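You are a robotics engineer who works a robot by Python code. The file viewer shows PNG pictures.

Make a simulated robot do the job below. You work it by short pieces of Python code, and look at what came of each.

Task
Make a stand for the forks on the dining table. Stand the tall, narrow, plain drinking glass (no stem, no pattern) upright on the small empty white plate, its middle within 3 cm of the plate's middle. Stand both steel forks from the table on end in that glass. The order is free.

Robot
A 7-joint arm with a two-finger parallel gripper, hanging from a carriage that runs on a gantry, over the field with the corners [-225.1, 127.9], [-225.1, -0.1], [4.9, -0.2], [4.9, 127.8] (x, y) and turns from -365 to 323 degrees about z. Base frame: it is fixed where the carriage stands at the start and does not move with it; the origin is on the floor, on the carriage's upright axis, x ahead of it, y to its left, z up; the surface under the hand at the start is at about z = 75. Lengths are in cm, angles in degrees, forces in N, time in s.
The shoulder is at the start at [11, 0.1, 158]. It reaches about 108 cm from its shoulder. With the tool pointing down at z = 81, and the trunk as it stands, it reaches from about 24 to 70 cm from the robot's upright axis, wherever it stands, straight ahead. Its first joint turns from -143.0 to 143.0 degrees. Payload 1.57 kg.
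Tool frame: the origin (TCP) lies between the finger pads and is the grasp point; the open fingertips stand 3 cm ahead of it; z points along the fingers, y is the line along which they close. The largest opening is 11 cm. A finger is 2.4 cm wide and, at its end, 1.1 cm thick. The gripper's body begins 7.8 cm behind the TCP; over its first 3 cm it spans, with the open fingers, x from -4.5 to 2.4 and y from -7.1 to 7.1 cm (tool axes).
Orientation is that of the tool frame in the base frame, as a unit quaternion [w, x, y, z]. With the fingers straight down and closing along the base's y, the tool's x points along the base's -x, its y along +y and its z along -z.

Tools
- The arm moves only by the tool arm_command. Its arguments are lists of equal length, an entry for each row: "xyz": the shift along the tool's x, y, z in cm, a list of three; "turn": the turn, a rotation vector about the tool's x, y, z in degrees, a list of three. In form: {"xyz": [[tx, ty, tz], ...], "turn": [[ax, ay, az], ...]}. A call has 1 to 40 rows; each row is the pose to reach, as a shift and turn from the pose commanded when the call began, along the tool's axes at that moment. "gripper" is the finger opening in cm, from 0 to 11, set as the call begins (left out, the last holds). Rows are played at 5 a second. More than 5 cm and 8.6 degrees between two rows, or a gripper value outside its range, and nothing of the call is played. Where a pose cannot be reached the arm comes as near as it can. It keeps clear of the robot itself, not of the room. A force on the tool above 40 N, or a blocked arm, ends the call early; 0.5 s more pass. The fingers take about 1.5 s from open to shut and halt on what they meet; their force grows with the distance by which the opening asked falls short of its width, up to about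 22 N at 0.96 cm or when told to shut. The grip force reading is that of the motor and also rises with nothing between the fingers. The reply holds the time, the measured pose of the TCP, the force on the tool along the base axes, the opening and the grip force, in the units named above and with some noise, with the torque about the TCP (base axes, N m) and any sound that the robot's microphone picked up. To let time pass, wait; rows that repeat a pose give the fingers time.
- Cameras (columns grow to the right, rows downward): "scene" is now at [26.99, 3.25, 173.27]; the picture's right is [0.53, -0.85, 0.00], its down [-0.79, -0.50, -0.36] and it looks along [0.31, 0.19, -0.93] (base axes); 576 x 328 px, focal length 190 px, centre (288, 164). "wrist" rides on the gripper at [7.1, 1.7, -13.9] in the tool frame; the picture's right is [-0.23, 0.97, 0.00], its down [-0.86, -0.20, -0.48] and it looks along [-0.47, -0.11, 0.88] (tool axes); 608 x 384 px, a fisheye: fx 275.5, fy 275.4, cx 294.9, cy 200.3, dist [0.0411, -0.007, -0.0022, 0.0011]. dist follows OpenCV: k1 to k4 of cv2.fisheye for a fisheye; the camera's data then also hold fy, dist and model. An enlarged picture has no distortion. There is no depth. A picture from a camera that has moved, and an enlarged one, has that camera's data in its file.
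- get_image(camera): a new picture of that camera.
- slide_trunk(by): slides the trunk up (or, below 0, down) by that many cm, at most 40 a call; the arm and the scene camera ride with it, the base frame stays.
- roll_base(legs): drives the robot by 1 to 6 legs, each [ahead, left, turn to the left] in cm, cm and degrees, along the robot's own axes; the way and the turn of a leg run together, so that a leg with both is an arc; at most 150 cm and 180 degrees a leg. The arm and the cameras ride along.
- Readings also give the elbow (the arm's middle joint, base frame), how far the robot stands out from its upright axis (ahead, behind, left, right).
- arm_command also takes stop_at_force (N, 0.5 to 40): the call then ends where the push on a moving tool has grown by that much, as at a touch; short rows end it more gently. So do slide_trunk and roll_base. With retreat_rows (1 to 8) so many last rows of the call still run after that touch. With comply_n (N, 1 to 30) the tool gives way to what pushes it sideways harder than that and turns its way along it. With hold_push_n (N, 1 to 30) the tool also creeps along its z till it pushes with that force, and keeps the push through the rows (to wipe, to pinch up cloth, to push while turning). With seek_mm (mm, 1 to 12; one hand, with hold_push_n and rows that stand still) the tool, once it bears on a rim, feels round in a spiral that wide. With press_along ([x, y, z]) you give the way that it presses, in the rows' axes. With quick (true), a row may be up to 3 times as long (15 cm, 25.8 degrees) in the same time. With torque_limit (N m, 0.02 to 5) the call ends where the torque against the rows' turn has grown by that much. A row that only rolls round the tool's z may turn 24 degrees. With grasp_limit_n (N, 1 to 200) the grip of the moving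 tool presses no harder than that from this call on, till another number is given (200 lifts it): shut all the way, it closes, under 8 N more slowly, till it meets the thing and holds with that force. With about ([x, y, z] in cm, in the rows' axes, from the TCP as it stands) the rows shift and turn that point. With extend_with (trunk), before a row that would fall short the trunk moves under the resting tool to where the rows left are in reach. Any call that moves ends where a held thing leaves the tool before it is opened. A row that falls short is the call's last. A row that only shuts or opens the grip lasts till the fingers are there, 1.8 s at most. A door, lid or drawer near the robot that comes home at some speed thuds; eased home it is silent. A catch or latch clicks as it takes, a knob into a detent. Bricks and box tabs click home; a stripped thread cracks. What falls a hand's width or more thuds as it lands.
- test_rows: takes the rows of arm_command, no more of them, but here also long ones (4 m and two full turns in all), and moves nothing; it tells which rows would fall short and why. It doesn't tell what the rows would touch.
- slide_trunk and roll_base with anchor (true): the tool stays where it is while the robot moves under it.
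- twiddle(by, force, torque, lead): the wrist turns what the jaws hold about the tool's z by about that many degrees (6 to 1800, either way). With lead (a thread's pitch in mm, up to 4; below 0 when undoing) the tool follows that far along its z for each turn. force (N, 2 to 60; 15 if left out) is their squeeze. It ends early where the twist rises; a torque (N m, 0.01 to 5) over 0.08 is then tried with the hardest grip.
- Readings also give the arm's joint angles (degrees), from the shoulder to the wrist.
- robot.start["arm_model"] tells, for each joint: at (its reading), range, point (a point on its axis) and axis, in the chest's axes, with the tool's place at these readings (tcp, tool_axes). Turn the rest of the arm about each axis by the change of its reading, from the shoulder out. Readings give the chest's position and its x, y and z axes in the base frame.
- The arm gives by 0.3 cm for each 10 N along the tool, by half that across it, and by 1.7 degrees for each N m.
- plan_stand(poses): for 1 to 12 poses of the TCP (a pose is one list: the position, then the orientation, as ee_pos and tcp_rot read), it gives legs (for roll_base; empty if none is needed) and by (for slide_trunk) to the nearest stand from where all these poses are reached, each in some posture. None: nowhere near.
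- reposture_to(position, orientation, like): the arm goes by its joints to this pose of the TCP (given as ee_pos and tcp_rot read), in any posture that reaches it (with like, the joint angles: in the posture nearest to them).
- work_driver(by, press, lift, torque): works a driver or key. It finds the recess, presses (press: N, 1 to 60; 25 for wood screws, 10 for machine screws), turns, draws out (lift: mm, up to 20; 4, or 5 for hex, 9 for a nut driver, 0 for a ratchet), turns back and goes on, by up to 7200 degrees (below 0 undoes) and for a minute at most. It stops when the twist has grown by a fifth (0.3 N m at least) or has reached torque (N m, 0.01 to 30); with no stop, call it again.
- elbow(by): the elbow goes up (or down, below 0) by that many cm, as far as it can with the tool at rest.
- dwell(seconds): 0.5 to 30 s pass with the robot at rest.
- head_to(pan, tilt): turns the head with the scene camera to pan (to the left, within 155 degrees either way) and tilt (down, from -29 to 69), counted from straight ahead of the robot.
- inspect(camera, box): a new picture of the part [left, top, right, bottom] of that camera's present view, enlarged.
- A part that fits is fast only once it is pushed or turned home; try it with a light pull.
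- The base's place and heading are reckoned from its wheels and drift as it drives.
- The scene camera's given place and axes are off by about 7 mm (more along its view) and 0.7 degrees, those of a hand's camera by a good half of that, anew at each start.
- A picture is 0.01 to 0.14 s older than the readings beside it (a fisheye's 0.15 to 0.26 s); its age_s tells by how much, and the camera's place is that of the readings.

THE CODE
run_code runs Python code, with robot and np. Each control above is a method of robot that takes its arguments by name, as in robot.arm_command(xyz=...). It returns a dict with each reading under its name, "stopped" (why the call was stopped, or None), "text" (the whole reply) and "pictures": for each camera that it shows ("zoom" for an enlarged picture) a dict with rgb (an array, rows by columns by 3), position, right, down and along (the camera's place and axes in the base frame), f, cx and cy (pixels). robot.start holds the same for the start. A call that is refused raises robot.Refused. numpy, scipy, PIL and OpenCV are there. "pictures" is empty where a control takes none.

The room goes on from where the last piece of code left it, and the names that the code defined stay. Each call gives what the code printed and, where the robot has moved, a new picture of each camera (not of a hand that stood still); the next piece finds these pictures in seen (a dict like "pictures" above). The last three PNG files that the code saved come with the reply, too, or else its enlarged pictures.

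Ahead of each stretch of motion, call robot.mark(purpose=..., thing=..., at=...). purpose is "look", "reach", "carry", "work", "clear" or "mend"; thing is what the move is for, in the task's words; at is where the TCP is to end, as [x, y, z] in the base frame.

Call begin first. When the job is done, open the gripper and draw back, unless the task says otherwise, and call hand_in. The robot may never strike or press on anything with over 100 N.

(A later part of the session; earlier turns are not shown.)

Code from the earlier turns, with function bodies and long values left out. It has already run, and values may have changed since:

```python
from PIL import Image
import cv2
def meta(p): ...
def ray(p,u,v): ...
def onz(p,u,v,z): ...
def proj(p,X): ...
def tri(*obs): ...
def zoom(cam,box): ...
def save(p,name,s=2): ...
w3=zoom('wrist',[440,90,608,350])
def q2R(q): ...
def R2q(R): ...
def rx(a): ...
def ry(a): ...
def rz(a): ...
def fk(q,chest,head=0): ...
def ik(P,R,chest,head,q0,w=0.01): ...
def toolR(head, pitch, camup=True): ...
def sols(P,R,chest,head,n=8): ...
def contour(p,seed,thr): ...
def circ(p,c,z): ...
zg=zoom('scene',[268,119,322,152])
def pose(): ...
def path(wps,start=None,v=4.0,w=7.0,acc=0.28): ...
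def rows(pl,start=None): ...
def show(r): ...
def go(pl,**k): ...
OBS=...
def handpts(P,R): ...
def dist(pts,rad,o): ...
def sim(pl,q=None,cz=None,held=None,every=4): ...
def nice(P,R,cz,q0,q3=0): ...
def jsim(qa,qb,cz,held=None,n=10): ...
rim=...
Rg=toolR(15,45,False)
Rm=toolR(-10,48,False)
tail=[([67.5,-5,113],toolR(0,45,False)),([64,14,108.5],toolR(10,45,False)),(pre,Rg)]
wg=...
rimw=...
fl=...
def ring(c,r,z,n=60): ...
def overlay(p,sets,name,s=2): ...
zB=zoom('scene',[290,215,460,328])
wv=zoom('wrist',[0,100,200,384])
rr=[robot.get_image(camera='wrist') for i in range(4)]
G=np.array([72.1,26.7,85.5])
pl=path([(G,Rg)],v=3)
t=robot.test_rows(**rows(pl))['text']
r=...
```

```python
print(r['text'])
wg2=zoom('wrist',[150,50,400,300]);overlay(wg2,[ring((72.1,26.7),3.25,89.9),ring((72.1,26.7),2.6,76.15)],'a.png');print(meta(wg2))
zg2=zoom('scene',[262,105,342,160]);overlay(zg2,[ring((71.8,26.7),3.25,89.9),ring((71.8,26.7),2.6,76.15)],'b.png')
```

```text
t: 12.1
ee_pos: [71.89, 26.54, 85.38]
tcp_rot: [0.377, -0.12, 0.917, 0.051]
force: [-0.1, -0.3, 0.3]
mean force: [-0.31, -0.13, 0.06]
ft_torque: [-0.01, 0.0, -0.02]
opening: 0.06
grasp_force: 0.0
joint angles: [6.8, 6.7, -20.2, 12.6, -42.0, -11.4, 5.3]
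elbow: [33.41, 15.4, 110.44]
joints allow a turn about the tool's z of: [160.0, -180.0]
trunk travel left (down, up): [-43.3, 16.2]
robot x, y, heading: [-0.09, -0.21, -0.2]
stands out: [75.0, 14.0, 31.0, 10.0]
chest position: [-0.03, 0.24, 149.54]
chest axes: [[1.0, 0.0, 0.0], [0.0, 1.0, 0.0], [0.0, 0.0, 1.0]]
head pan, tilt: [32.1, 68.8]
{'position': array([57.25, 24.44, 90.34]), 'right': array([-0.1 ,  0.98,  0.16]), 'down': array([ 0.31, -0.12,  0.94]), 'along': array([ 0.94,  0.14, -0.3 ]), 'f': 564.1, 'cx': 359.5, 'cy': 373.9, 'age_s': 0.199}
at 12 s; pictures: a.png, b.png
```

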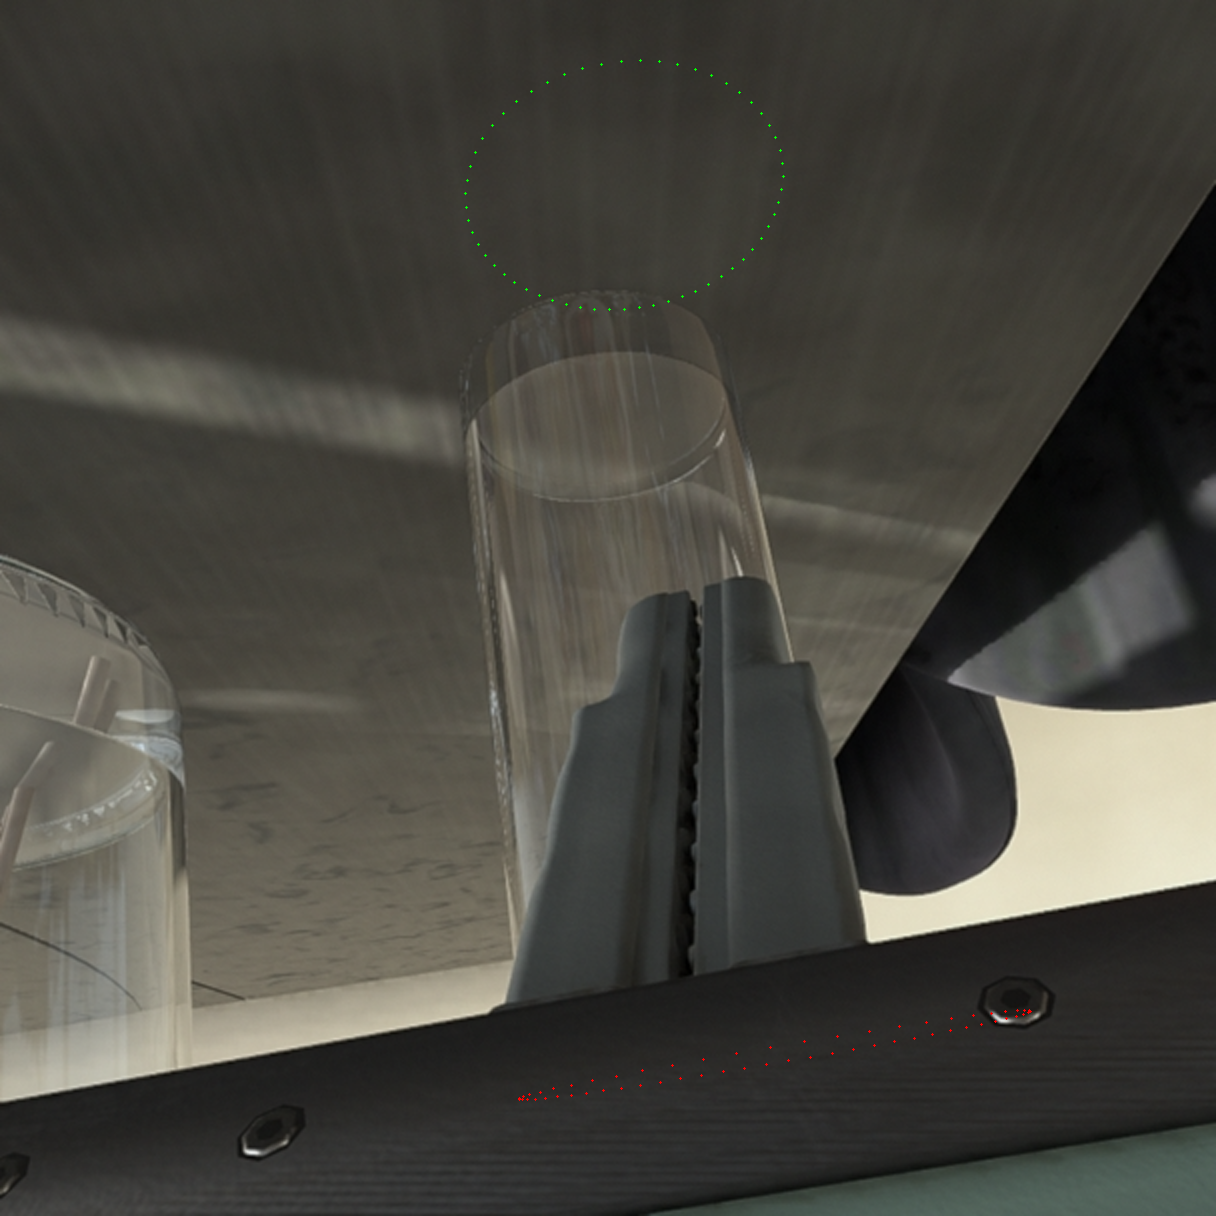

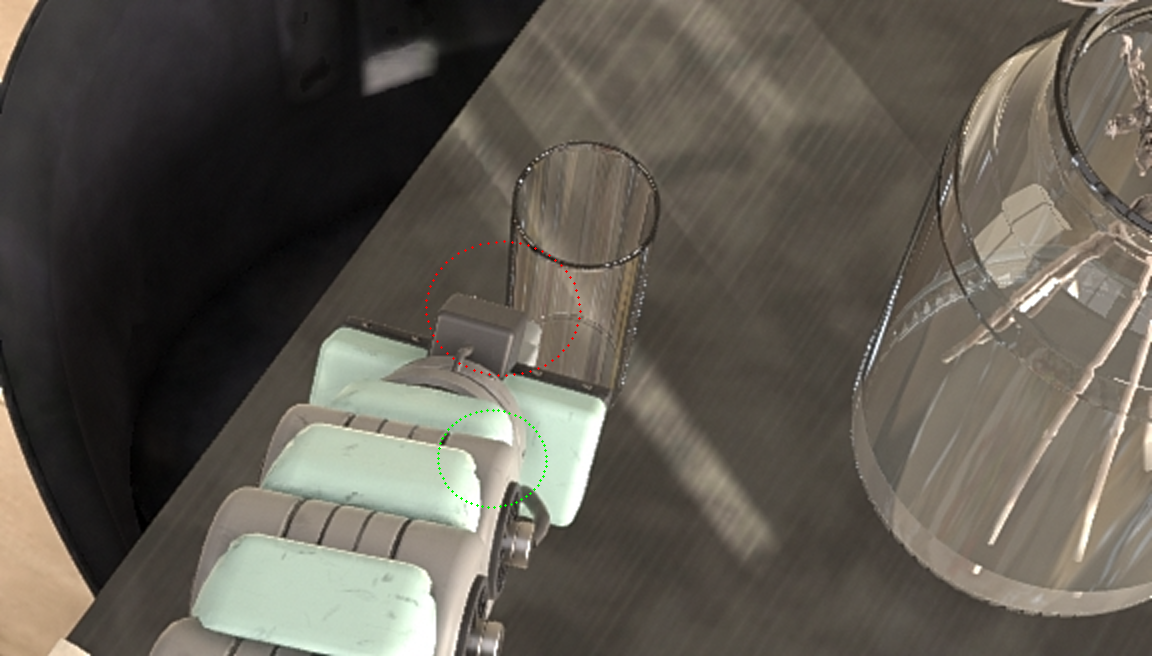

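```python
fl2=np.array([(478,428),(497,392),(545,364),(610,351),(670,358),(712,378),(726,405),(706,445),(660,472),(590,487),(530,478),(490,455)])/2
for z in (76,76.15,76.3): print('floor',z,circ(wg2,fl2,z),circ(wg,fl,z))
rim2=np.array([(512,205),(522,170),(550,147),(585,140),(625,151),(651,177),(661,210),(651,242),(625,262),(590,269),(550,260),(522,236)])/2
print(circ(zg2,rim2,89.9),circ(zg,rim,89.9))
P,R=pose()
for uv in [(690,592),(705,586),(640,600),(760,580)]:
    o,d=ray(wg2,uv[0]/2,uv[1]/2);o=R.T@(o-P);d=R.T@d
    print('tip',uv,o,o+d*(3-o[2])/d[2])
print(fk(r['joint angles'],[0,0,149.5])[0])
print(robot.test_rows(**rows(path([([79,27,85.5],Rg)])))['text'])
```

```text
floor 76 [78.58 26.36  2.59  0.08] [72.25 26.7   2.62  0.06]
floor 76.15 [78.36 26.34  2.56  0.08] [72.1  26.67  2.6   0.06]
floor 76.3 [78.14 26.32  2.54  0.08] [71.94 26.65  2.58  0.06]
[78.09 26.27  3.25  0.04] [71.76 26.67  3.25  0.08]
tip (690, 592) [  6.95   1.77 -13.85] [ 0.82 -0.11  3.  ]
tip (705, 586) [  6.95   1.77 -13.85] [0.86 0.15 3.  ]
tip (640, 600) [  6.95   1.77 -13.85] [ 0.87 -0.91  3.  ]
tip (760, 580) [  6.95   1.77 -13.85] [0.77 1.01 3.  ]
[71.92 26.58 85.64]
every row is in reach
at 12 s; pictures: scene, wrist
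```

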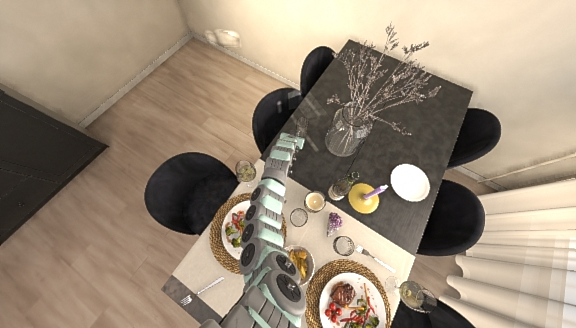

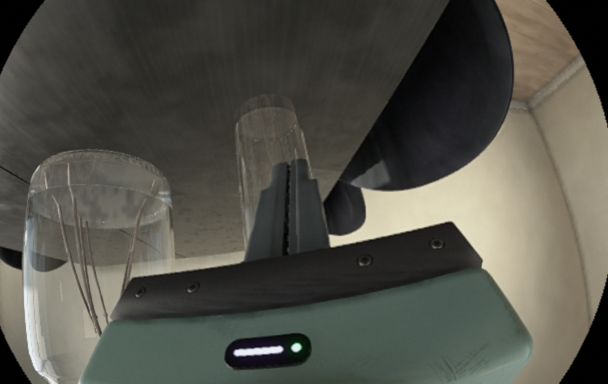

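```python
G=np.array([78.45,26.35,85.5]);h=rz(15)@[1,0,0]
b=G-h*7.3
pl=path([(b,Rg)],v=0.7)
pl+=path([(G,Rg)],start=(b,Rg),v=1.8)
print(len(pl),np.array([p for p,_ in pl]))
t=robot.test_rows(**rows(pl))['text'];print(t)
robot.mark(purpose='mend',thing='tall narrow plain drinking glass',at=G.tolist())
r=go(pl,gripper=10)
wg3=zoom('wrist',[150,20,430,300]);overlay(wg3,[ring((78.35,26.33),3.12,85.5),ring((78.35,26.33),2.6,76.15),[pose()[0]]],'a.png')
zg3=zoom('scene',[262,105,342,160]);overlay(zg3,[ring((78.1,26.27),3.25,89.9)],'b.png')
```

```text
15 [[71.87 26.45 85.39]
 [71.81 26.19 85.4 ]
 [71.71 25.77 85.42]
 [71.58 25.23 85.46]
 [71.48 24.81 85.48]
 [71.42 24.55 85.49]
 [71.4  24.46 85.5 ]
 [71.64 24.53 85.5 ]
 [72.31 24.71 85.5 ]
 [73.41 25.   85.5 ]
 [74.92 25.41 85.5 ]
 [76.44 25.81 85.5 ]
 [77.53 26.1  85.5 ]
 [78.2  26.28 85.5 ]
 [78.45 26.35 85.5 ]]
every row is in reach
{'stopped': None, 't': 17.1, 'ee_pos': [78.63, 26.52, 85.53], 'tcp_rot': [0.383, -0.122, 0.915, 0.049], 'force': [0.0, -0.1, -1.1], 'ft_torque': [-0.01, 0.01, 0.03], 'opening': 10.03, 'grasp_force': 0.1, 'joint angles': [0.8, 13.5, -13.9, 6.1, -40.1, -8.8, 23.9], 'elbow': [41.75, 13.32, 112.88], 'chest position': [-0.03, 0.24, 149.54]}
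  > joints allow a turn about the tool's z of: [150.0, -340.0]
at 17 s; pictures: scene, wrist, a.png, b.png
```

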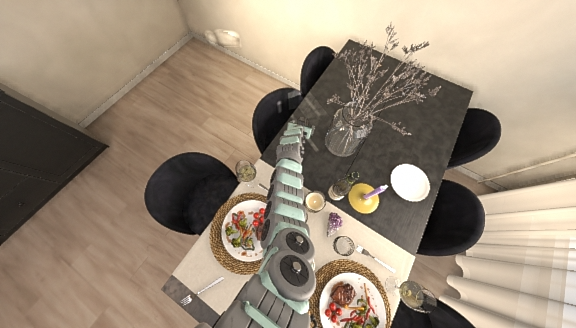

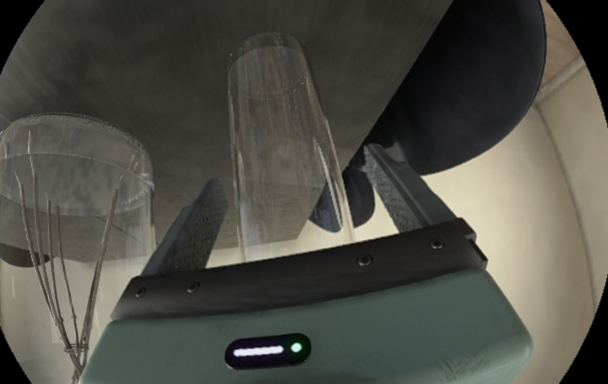

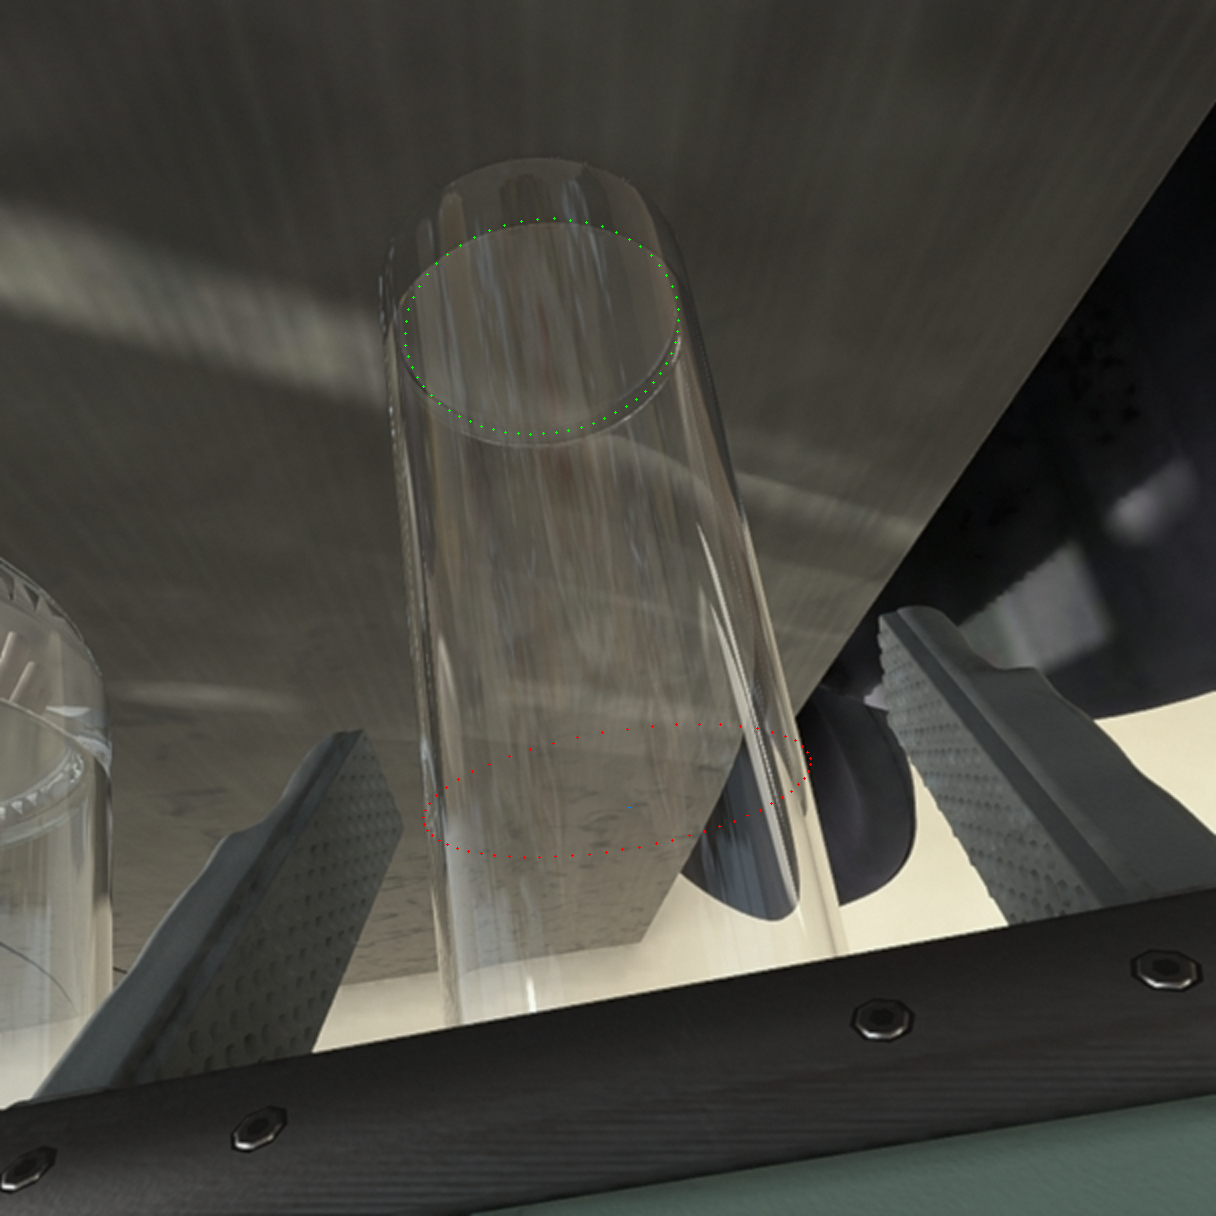

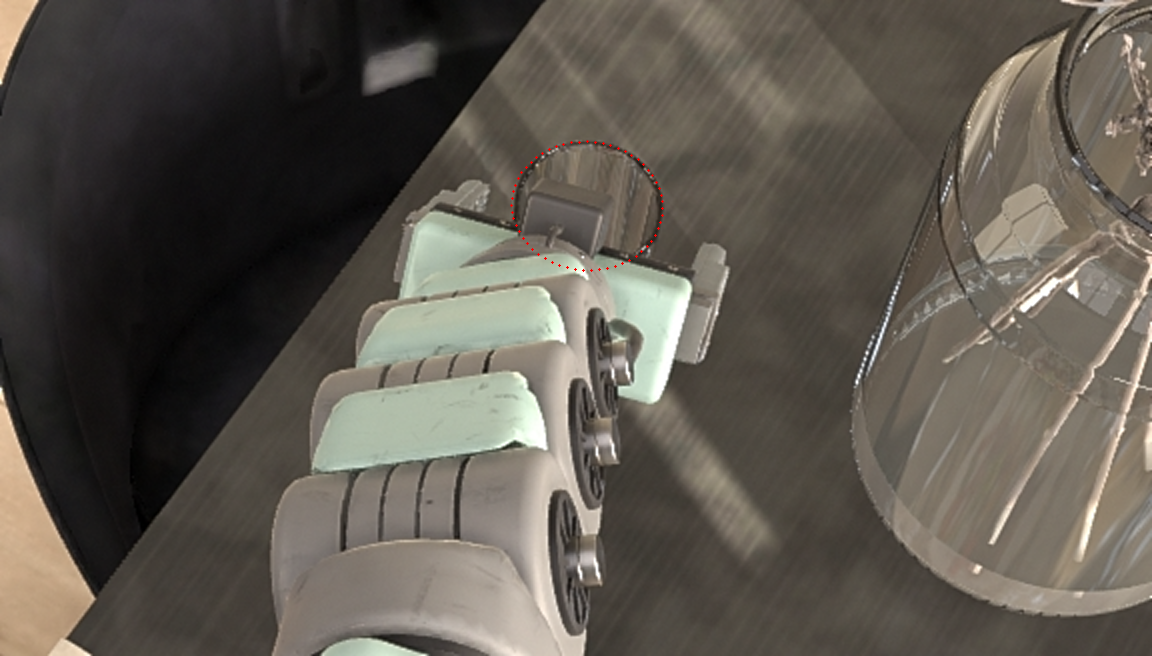

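```python
r=show(robot.arm_command(xyz=[[0,0,0]],turn=[[0,0,0]],gripper=5.0,grasp_limit_n=16))
wg4=zoom('wrist',[150,20,430,300]);overlay(wg4,[ring((78.35,26.33),3.12,85.5),ring((78.35,26.33),2.6,76.15),[pose()[0]]],'a.png')
```

```text
{'stopped': None, 't': 19.3, 'ee_pos': [78.63, 26.5, 85.52], 'tcp_rot': [0.382, -0.122, 0.915, 0.05], 'force': [0.0, 0.0, 0.6], 'ft_torque': [0.03, 0.02, 0.02], 'opening': 6.31, 'grasp_force': 13.6, 'joint angles': [1.0, 13.5, -14.0, 6.1, -40.0, -8.8, 23.7], 'elbow': [41.89, 12.97, 113.31], 'chest position': [-0.03, 0.23, 149.54]}
  > mean force: [0.05, -0.15, 0.23]
  > joints allow a turn about the tool's z of: [150.0, -340.0]
at 19 s; pictures: scene, wrist, a.png
```

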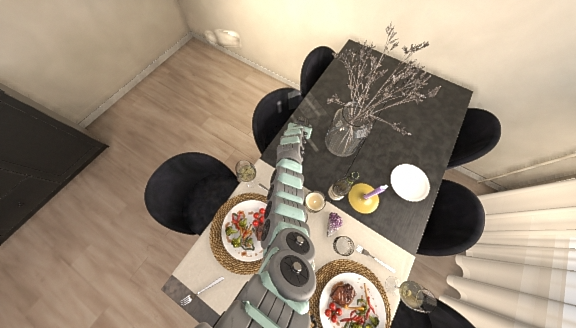

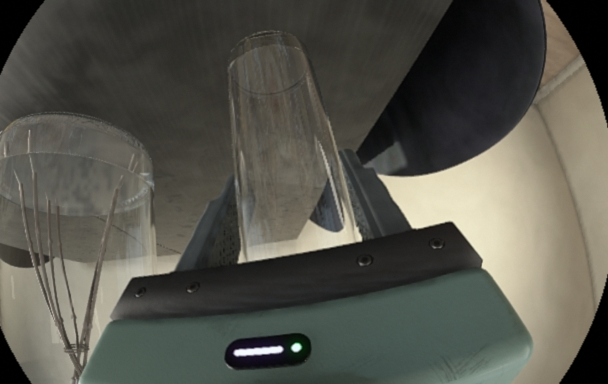

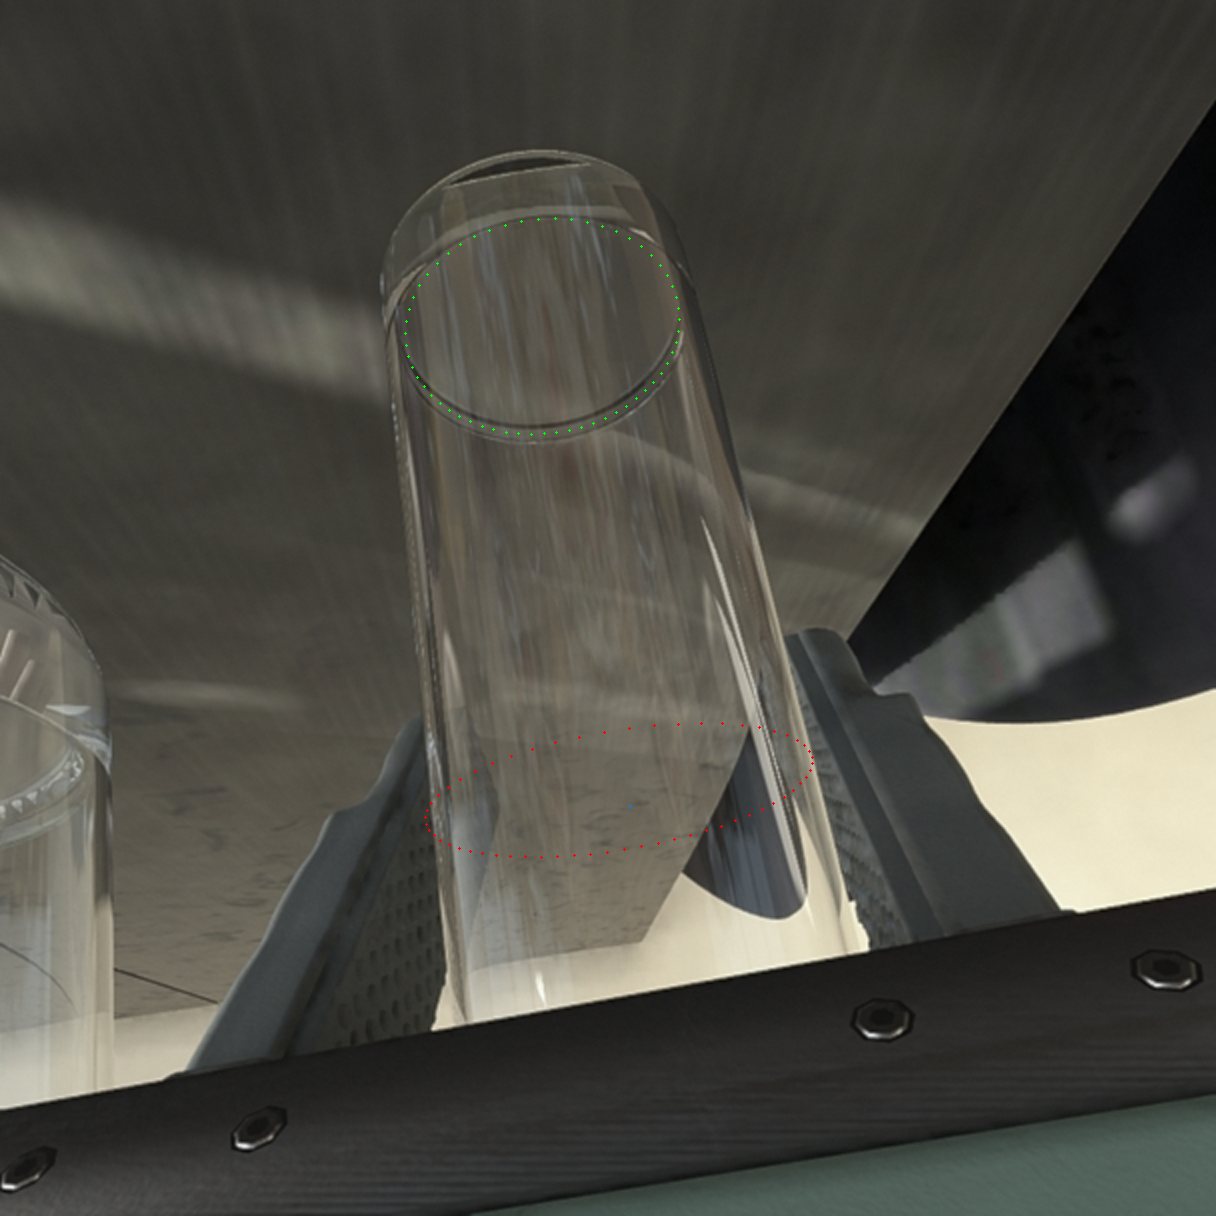

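```python
Pg,Rg_=pose();Rg_=Rg
OBS['twigs']=(96,3,18,140);OBS['twigN']=(79,4.7,3,112);OBS['wine2']=(35.6,-47.3,4.2,96)
glass_t=(np.array([[78.4,26.35,z] for z in (78,81,84,87)])-Pg)@Rg
Rp=toolR(-5,45,False);up=np.array([0,0,14.])
wps=[([69,22,114],toolR(12,45,False)),([66.5,8,120.5],toolR(5,45,False)),([68,-8,121],toolR(-2,45,False)),([73,-24,120.5],Rp),([81,-34.5,119],Rp),([84.7,-36.4,118],Rp)]
pl=path(wps,start=(Pg+up,Rg),v=3.6)
q=sim(pl,cz=163.5,held=(glass_t,3.3))
print(robot.test_rows(**rows([(a-up,b) for a,b in pl]))['text'])
q=sim([(np.array([84.7,-36.4,z]),Rp) for z in (90,88,86)],q,cz=135.5,every=1)
print(fk(q,[0,0,135.5])[2])
```

```text
0 [ 78.22  26.49 100.08] [  3.  13. -15.   7. -41.  -9.  22.] 0.01 3
4 [ 71.76  24.62 109.22] [ 10.   4. -29.  18. -48. -16. -12.] 0.01 13
8 [ 67.18  15.51 118.45] [ -3.   2. -36.  29. -53. -22. -33.] 0.01 9
12 [ 66.82   1.58 120.81] [  5.   3. -36.  33. -48. -26. -47.] 0.0 4
16 [ 68.9  -12.55 120.95] [ 30.   4. -34.  30. -40. -28. -53.] 0.0 7
20 [ 73.95 -25.87 120.37] [ 56.   8. -29.  22. -24. -27. -46.] 0.01 10
24 [ 82.64 -35.5  118.58] [ 55.  19. -15.   9.   7. -19. -32.] 0.02 13
26 [ 84.7 -36.4 118. ] [ 47.  22.  -9.   5.  16. -16. -35.] 0.01 5
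{'candle': 9.9, 'bottle': 5.1, 'vase': 6.6, 'twigs': 4.5, 'twigL': 1.6, 'twigR': 6.3, 'wine2': 37.3, 'wine1': 17.5, 'pg2': 37.0, 'pg1': 30.2, 'jar': 25.5, 'table': 14.3, 'twigN': 6.5}
every row is in reach
0 [ 84.7 -36.4  90. ] [ 47.  22.  -9.   5.  17. -16. -35.] 0.0 0
1 [ 84.7 -36.4  88. ] [ 44.  22.  -7.   3.  21. -14. -39.] 0.02 6
2 [ 84.7 -36.4  86. ] [ 38.  23.  -3.   1.  30. -12. -46.] 0.08 9
{'candle': 8.6, 'bottle': 13.9, 'vase': 23.9, 'twigs': 15.8, 'twigL': 42.0, 'twigR': 11.1, 'wine2': 21.2, 'wine1': 44.8, 'pg2': 23.9, 'pg1': 26.8, 'jar': 26.9, 'table': 9.6, 'twigN': 30.4}
[[ 11.     0.   144.  ]
 [ 11.     0.   135.5 ]
 [ 13.03  -1.58 129.53]
 [ 16.75  -4.49 125.06]
 [ 21.55  -8.25 122.83]
 [ 26.57 -11.73 120.6 ]
 [ 31.77 -14.93 118.38]
 [ 37.01 -18.16 116.28]
 [ 42.28 -21.4  114.3 ]
 [ 47.58 -24.68 112.45]
 [ 52.91 -27.98 110.72]
 [ 57.83 -31.02 109.13]
 [ 63.16 -33.45 106.3 ]
 [ 68.22 -34.9  102.5 ]
 [ 72.45 -35.28  98.26]
 [ 84.64 -36.36  86.03]]
at 19 s; pictures: scene, wrist
```

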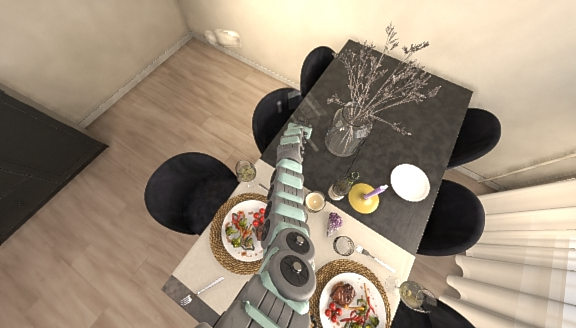

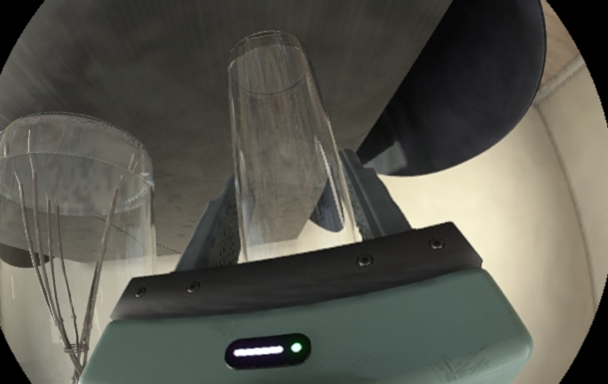

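```python
up=np.array([0,0,13.])
wps=[([73,25.5,104],Rg),([68,21,114],toolR(12,45,False)),([66.5,8,120],toolR(5,45,False)),([68.5,-8,120.5],toolR(-2,45,False)),([73,-24,120.5],Rp),([81,-34.5,120],Rp),([84.8,-36.4,119.5],Rp)]
pl=path(wps,start=(Pg+up,Rg),v=3.6)
t=robot.test_rows(**rows([(a-up,b) for a,b in pl]))['text'];print(t)
if 'every row' in t:
    robot.mark(purpose='carry',thing='tall narrow plain drinking glass',at=[84.8,-36.4,86.0])
    r=show(robot.slide_trunk(by=13))
    if not r['stopped'] and r['opening']>6:
        r=go(path(wps,v=3.6))
        wp1=zoom('wrist',[150,0,430,260]);overlay(wp1,[ring((84.6,-36.45),9.85,77),ring((84.6,-36.45),2.7,75.6)],'a.png')
        zp1=zoom('scene',[340,110,500,225]);save(zp1,'b.png')
```

```text
every row is in reach
{'stopped': None, 't': 21.5, 'ee_pos': [78.52, 26.51, 98.41], 'tcp_rot': [0.382, -0.122, 0.915, 0.049], 'force': [0.0, -0.8, -3.7], 'ft_torque': [-0.01, 0.01, -0.02], 'opening': 6.31, 'grasp_force': 13.6, 'joint angles': [2.8, 13.6, -14.9, 5.6, -42.9, -8.6, 25.4], 'elbow': [41.88, 12.79, 126.5], 'chest position': [0.0, 0.14, 162.57]}
{'stopped': None, 't': 28.1, 'ee_pos': [85.15, -36.54, 119.73], 'tcp_rot': [0.383, 0.04, 0.923, -0.017], 'force': [0.6, 0.2, -2.5], 'ft_torque': [0.04, 0.03, -0.02], 'opening': 6.31, 'grasp_force': 13.6, 'joint angles': [56.0, 24.4, -15.1, 1.9, 13.6, -14.1, -31.8], 'elbow': [46.75, -26.3, 143.34], 'chest position': [0.01, 0.15, 162.58]}
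  > joints allow a turn about the tool's z of: [240.0, -140.0]
at 28 s; pictures: scene, wrist, a.png, b.png
```

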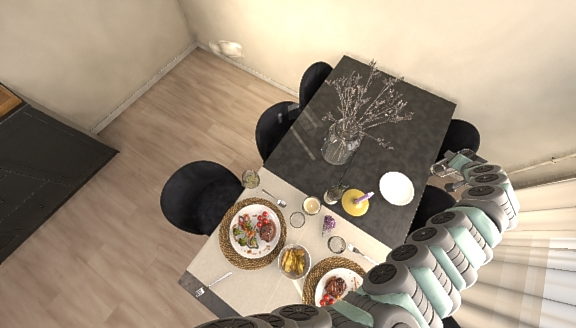

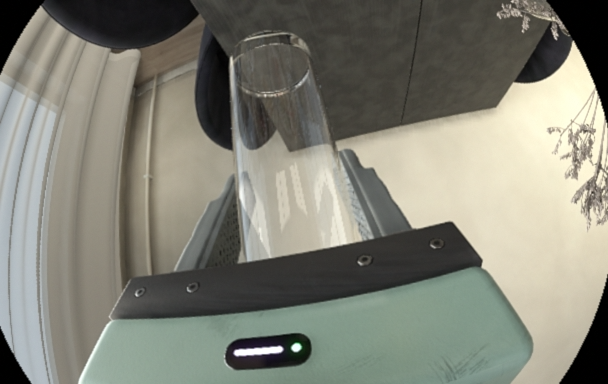

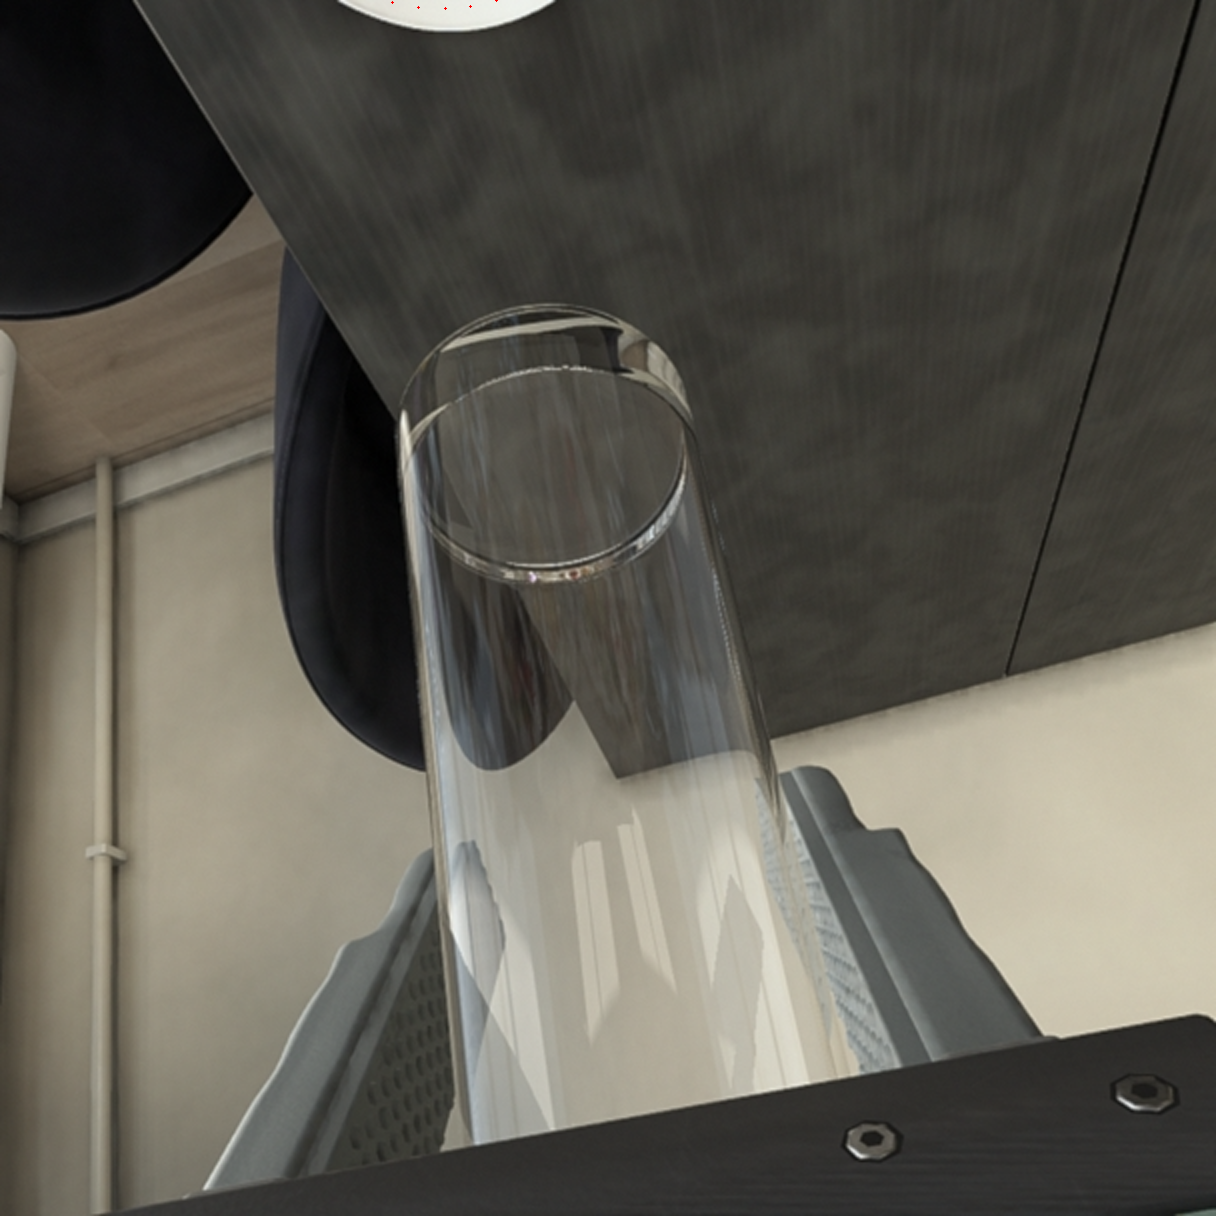

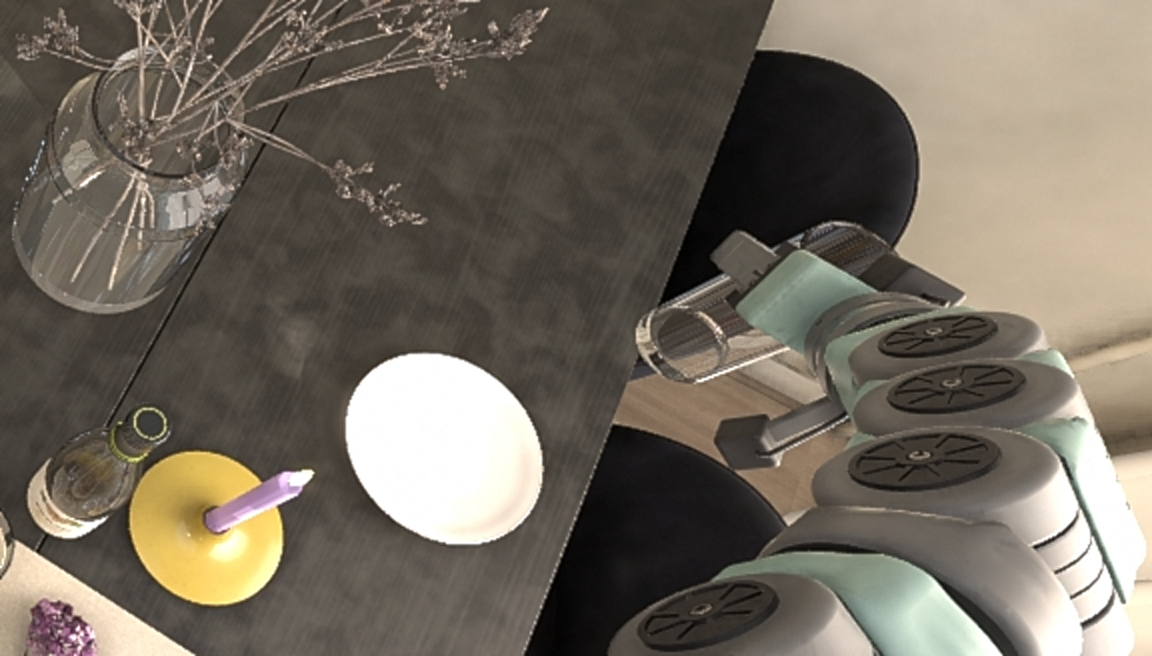

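```python
q=r['joint angles'];pts=fk(q,[0,0,133])[2]
cl={k:round(float(dist(pts[:-1],5.5,o)),1) for k,o in OBS.items()};print(cl)
if min(cl.values())>5:
    r=show(robot.slide_trunk(by=-30,stop_at_force=None) if False else robot.slide_trunk(by=-30))
    wp2=zoom('wrist',[130,0,420,200]);overlay(wp2,[ring((84.6,-36.45),9.85,77),ring((84.6,-36.45),2.7,75.6)],'a.png')
    c=proj(robot.get_image(camera='scene')['pictures']['scene'],[[84.6,-36.4,80]])[0]
    zp2=zoom('scene',[c[0]-60,c[1]-40,min(576,c[0]+60),c[1]+40]);save(zp2,'b.png')
```

```text
{'candle': 10.2, 'bottle': 15.6, 'vase': 26.9, 'twigs': 21.3, 'twigL': 44.0, 'twigR': 14.2, 'wine2': 20.9, 'wine1': 45.4, 'pg2': 25.1, 'pg1': 28.5, 'jar': 28.6, 'table': 21.9, 'twigN': 32.1}
{'stopped': None, 't': 32.8, 'ee_pos': [85.09, -36.46, 89.82], 'tcp_rot': [0.383, 0.039, 0.923, -0.016], 'force': [0.0, 0.0, -2.7], 'ft_torque': [0.0, -0.01, -0.01], 'opening': 6.31, 'grasp_force': 13.2, 'joint angles': [56.5, 24.6, -15.4, 1.7, 13.7, -13.9, -31.7], 'elbow': [46.44, -26.44, 113.6], 'chest position': [-0.04, 0.12, 132.62]}
at 33 s; pictures: scene, wrist, a.png, b.png
```

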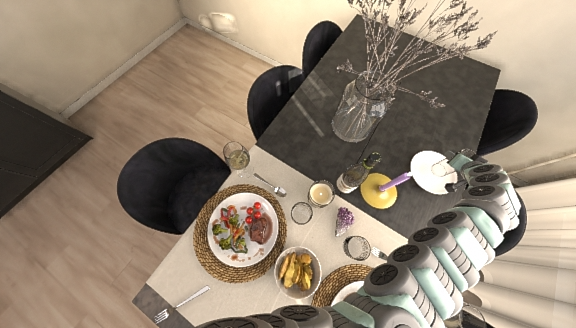

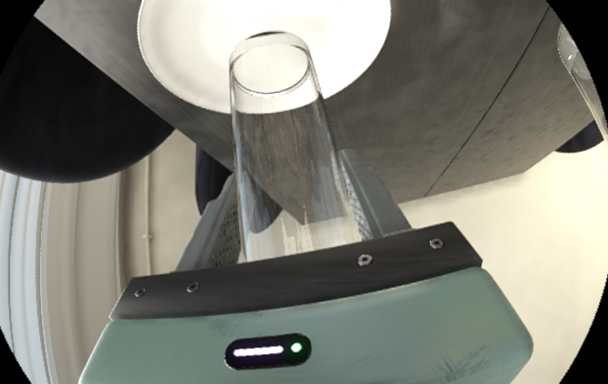

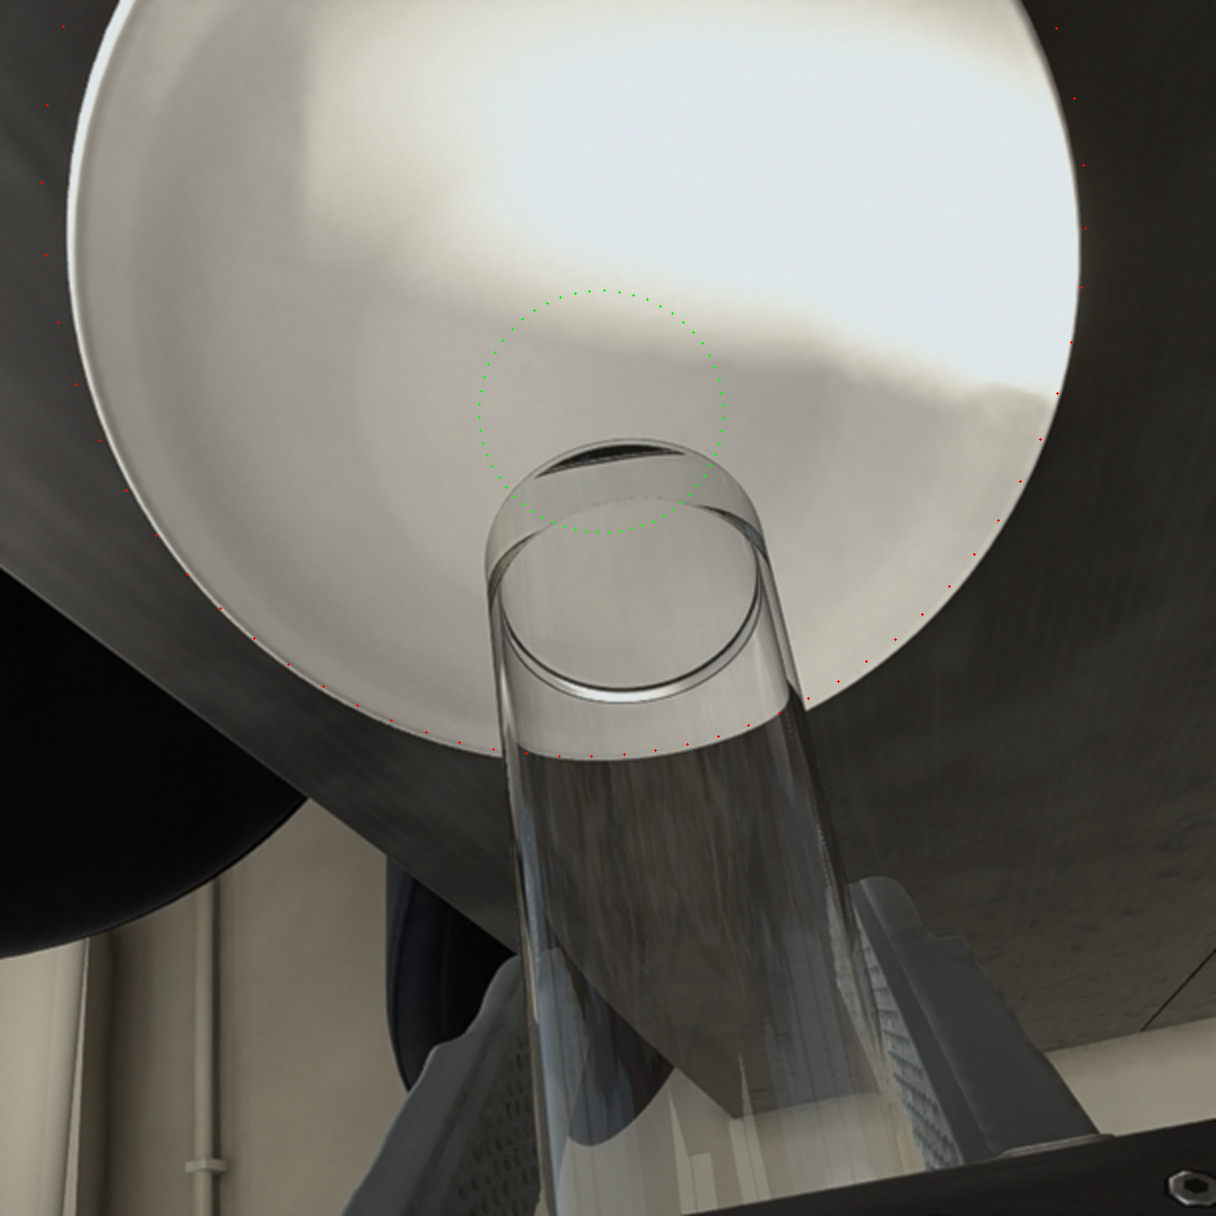

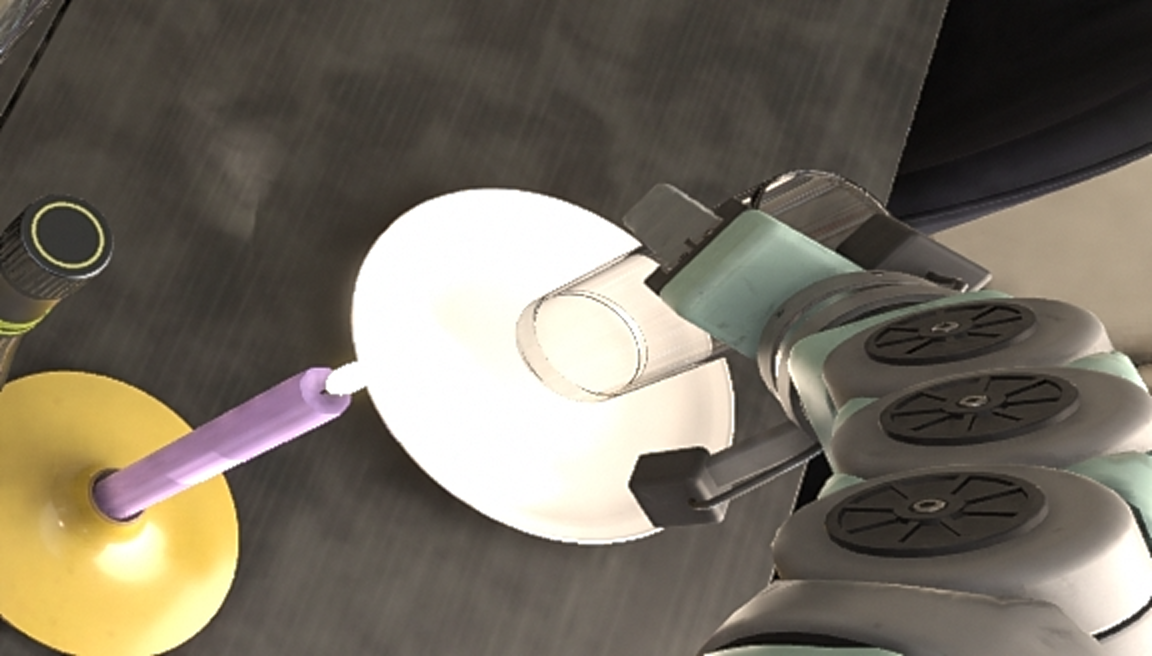

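```python
cc=np.array([(105,5),(78,100),(67,230),(85,400),(150,530),(250,640),(400,730),(600,762),(830,700),(950,600),(1050,420),(1080,250),(1065,110),(1025,5)])/2
for z in (76.5,77,77.5): print(z,circ(wp2,cc,z))
P,R=pose()
zs=np.r_[np.arange(P[2]-0.45,86.8,-0.45),np.arange(86.6,85.2,-0.18)]
pl=[(np.array([P[0],P[1],z]),R) for z in zs]
t=robot.test_rows(**rows(pl))['text'];print(t)
if 'every row' in t:
    r=go(pl,stop_at_force=2.5)
    wp3=zoom('wrist',[130,0,420,200]);save(wp3,'a.png')
```

```text
76.5 [ 85.48 -36.58  10.2    0.08]
77 [ 85.07 -36.49   9.92   0.08]
77.5 [ 84.65 -36.41   9.63   0.07]
every row is in reach
{'stopped': "stopped in row 10: the force on the tool changed by as much as was asked; the commanded pose now lies on the row's line, as far along as the tool got", 't': 35.4, 'ee_pos': [85.13, -36.36, 86.26], 'tcp_rot': [0.383, 0.04, 0.923, -0.017], 'force': [-0.8, 0.1, -2.2], 'ft_torque': [-0.02, -0.02, 0.0], 'opening': 6.31, 'grasp_force': 12.9, 'joint angles': [48.7, 24.1, -10.1, 1.1, 20.4, -12.8, -38.2], 'elbow': [47.59, -25.68, 111.86], 'chest position': [-0.03, 0.12, 132.61]}
  > joints allow a turn about the tool's z of: [240.0, -130.0]
  > stopped in row 10: the force on the tool changed by as much as was asked; the commanded pose now lies on the row's line, as far along as the tool got
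at 35 s; pictures: scene, wrist, a.png
```

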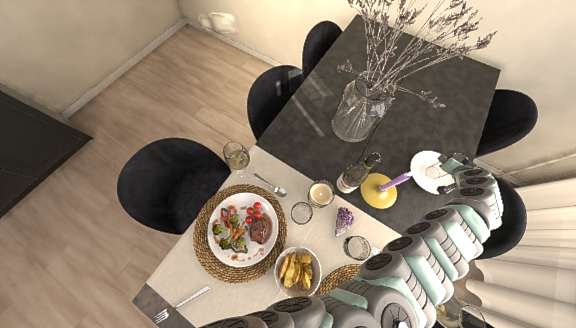

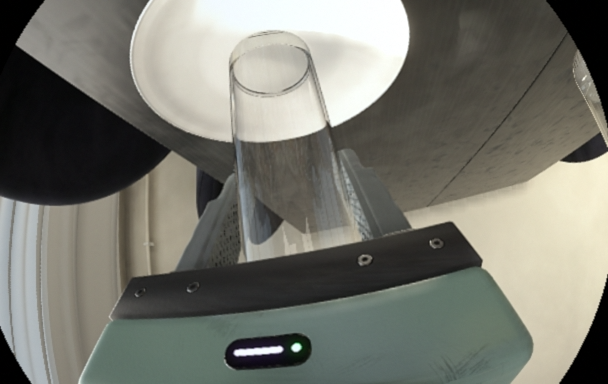

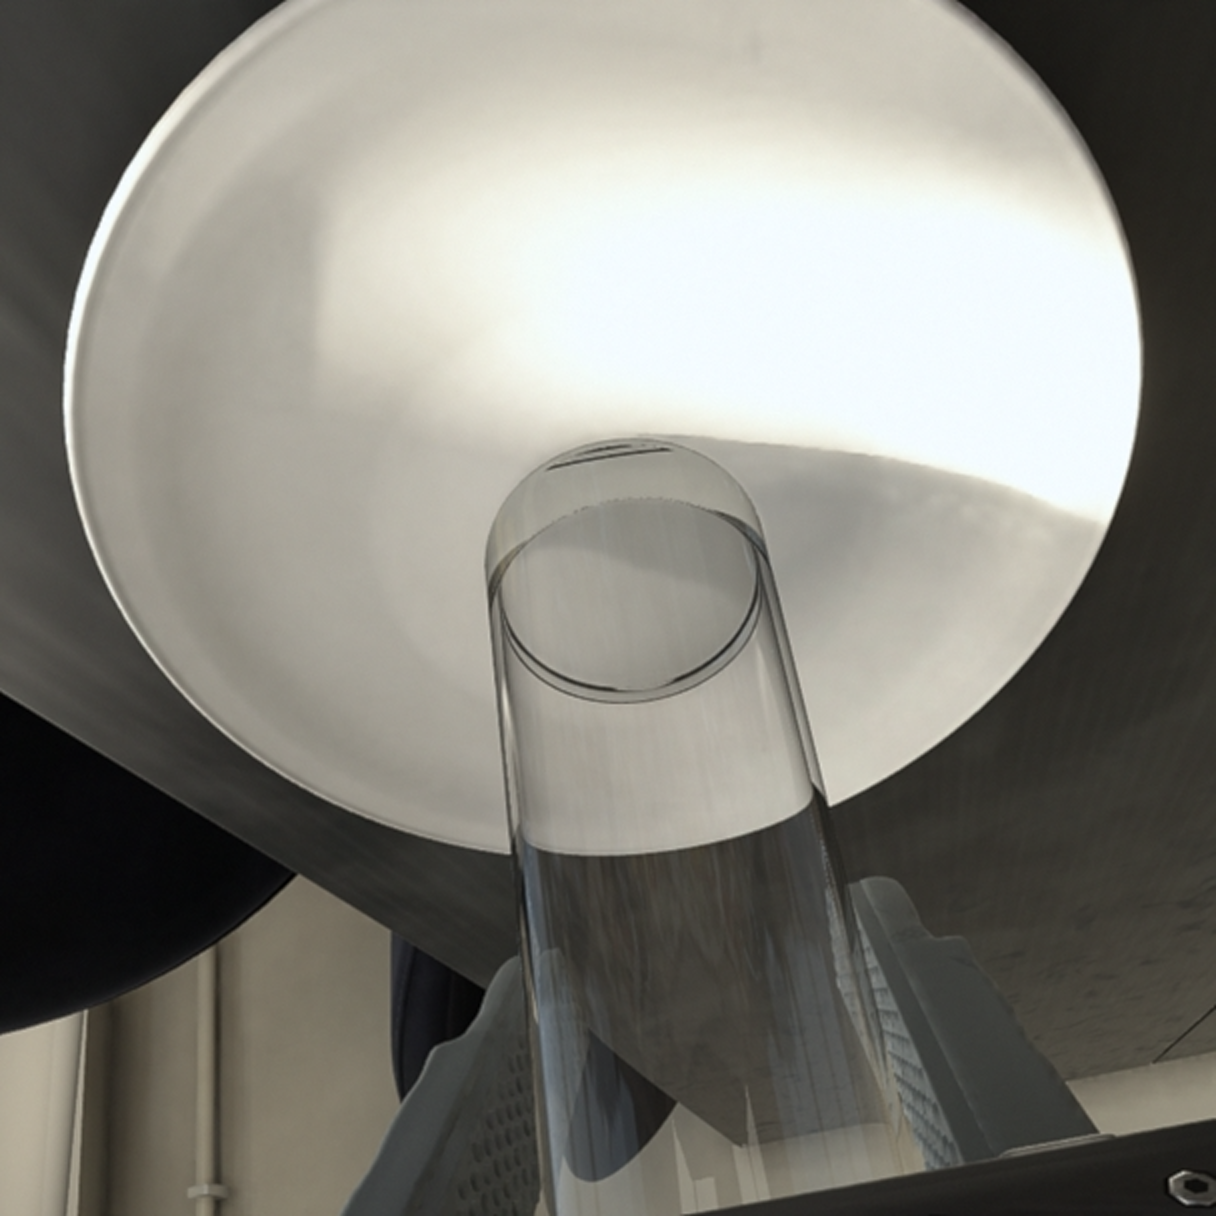

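```python
P,R=pose()
pl=[(P-[0,0,d],R) for d in (0.08,0.15,0.15,0.15)]
r=go(pl,stop_at_force=6)
```

```text
{'stopped': None, 't': 36.4, 'ee_pos': [85.12, -36.52, 86.29], 'tcp_rot': [0.384, 0.04, 0.922, -0.018], 'force': [-0.6, 0.6, 2.0], 'ft_torque': [0.04, -0.04, 0.03], 'opening': 6.31, 'grasp_force': 12.9, 'joint angles': [48.6, 24.1, -10.0, 1.2, 20.6, -12.8, -38.4], 'elbow': [47.22, -25.74, 111.76], 'chest position': [0.01, 0.11, 132.62]}
  > mean force: [-0.44, 0.44, 1.9]
  > joints allow a turn about the tool's z of: [240.0, -130.0]
at 36 s; pictures: scene, wrist
```

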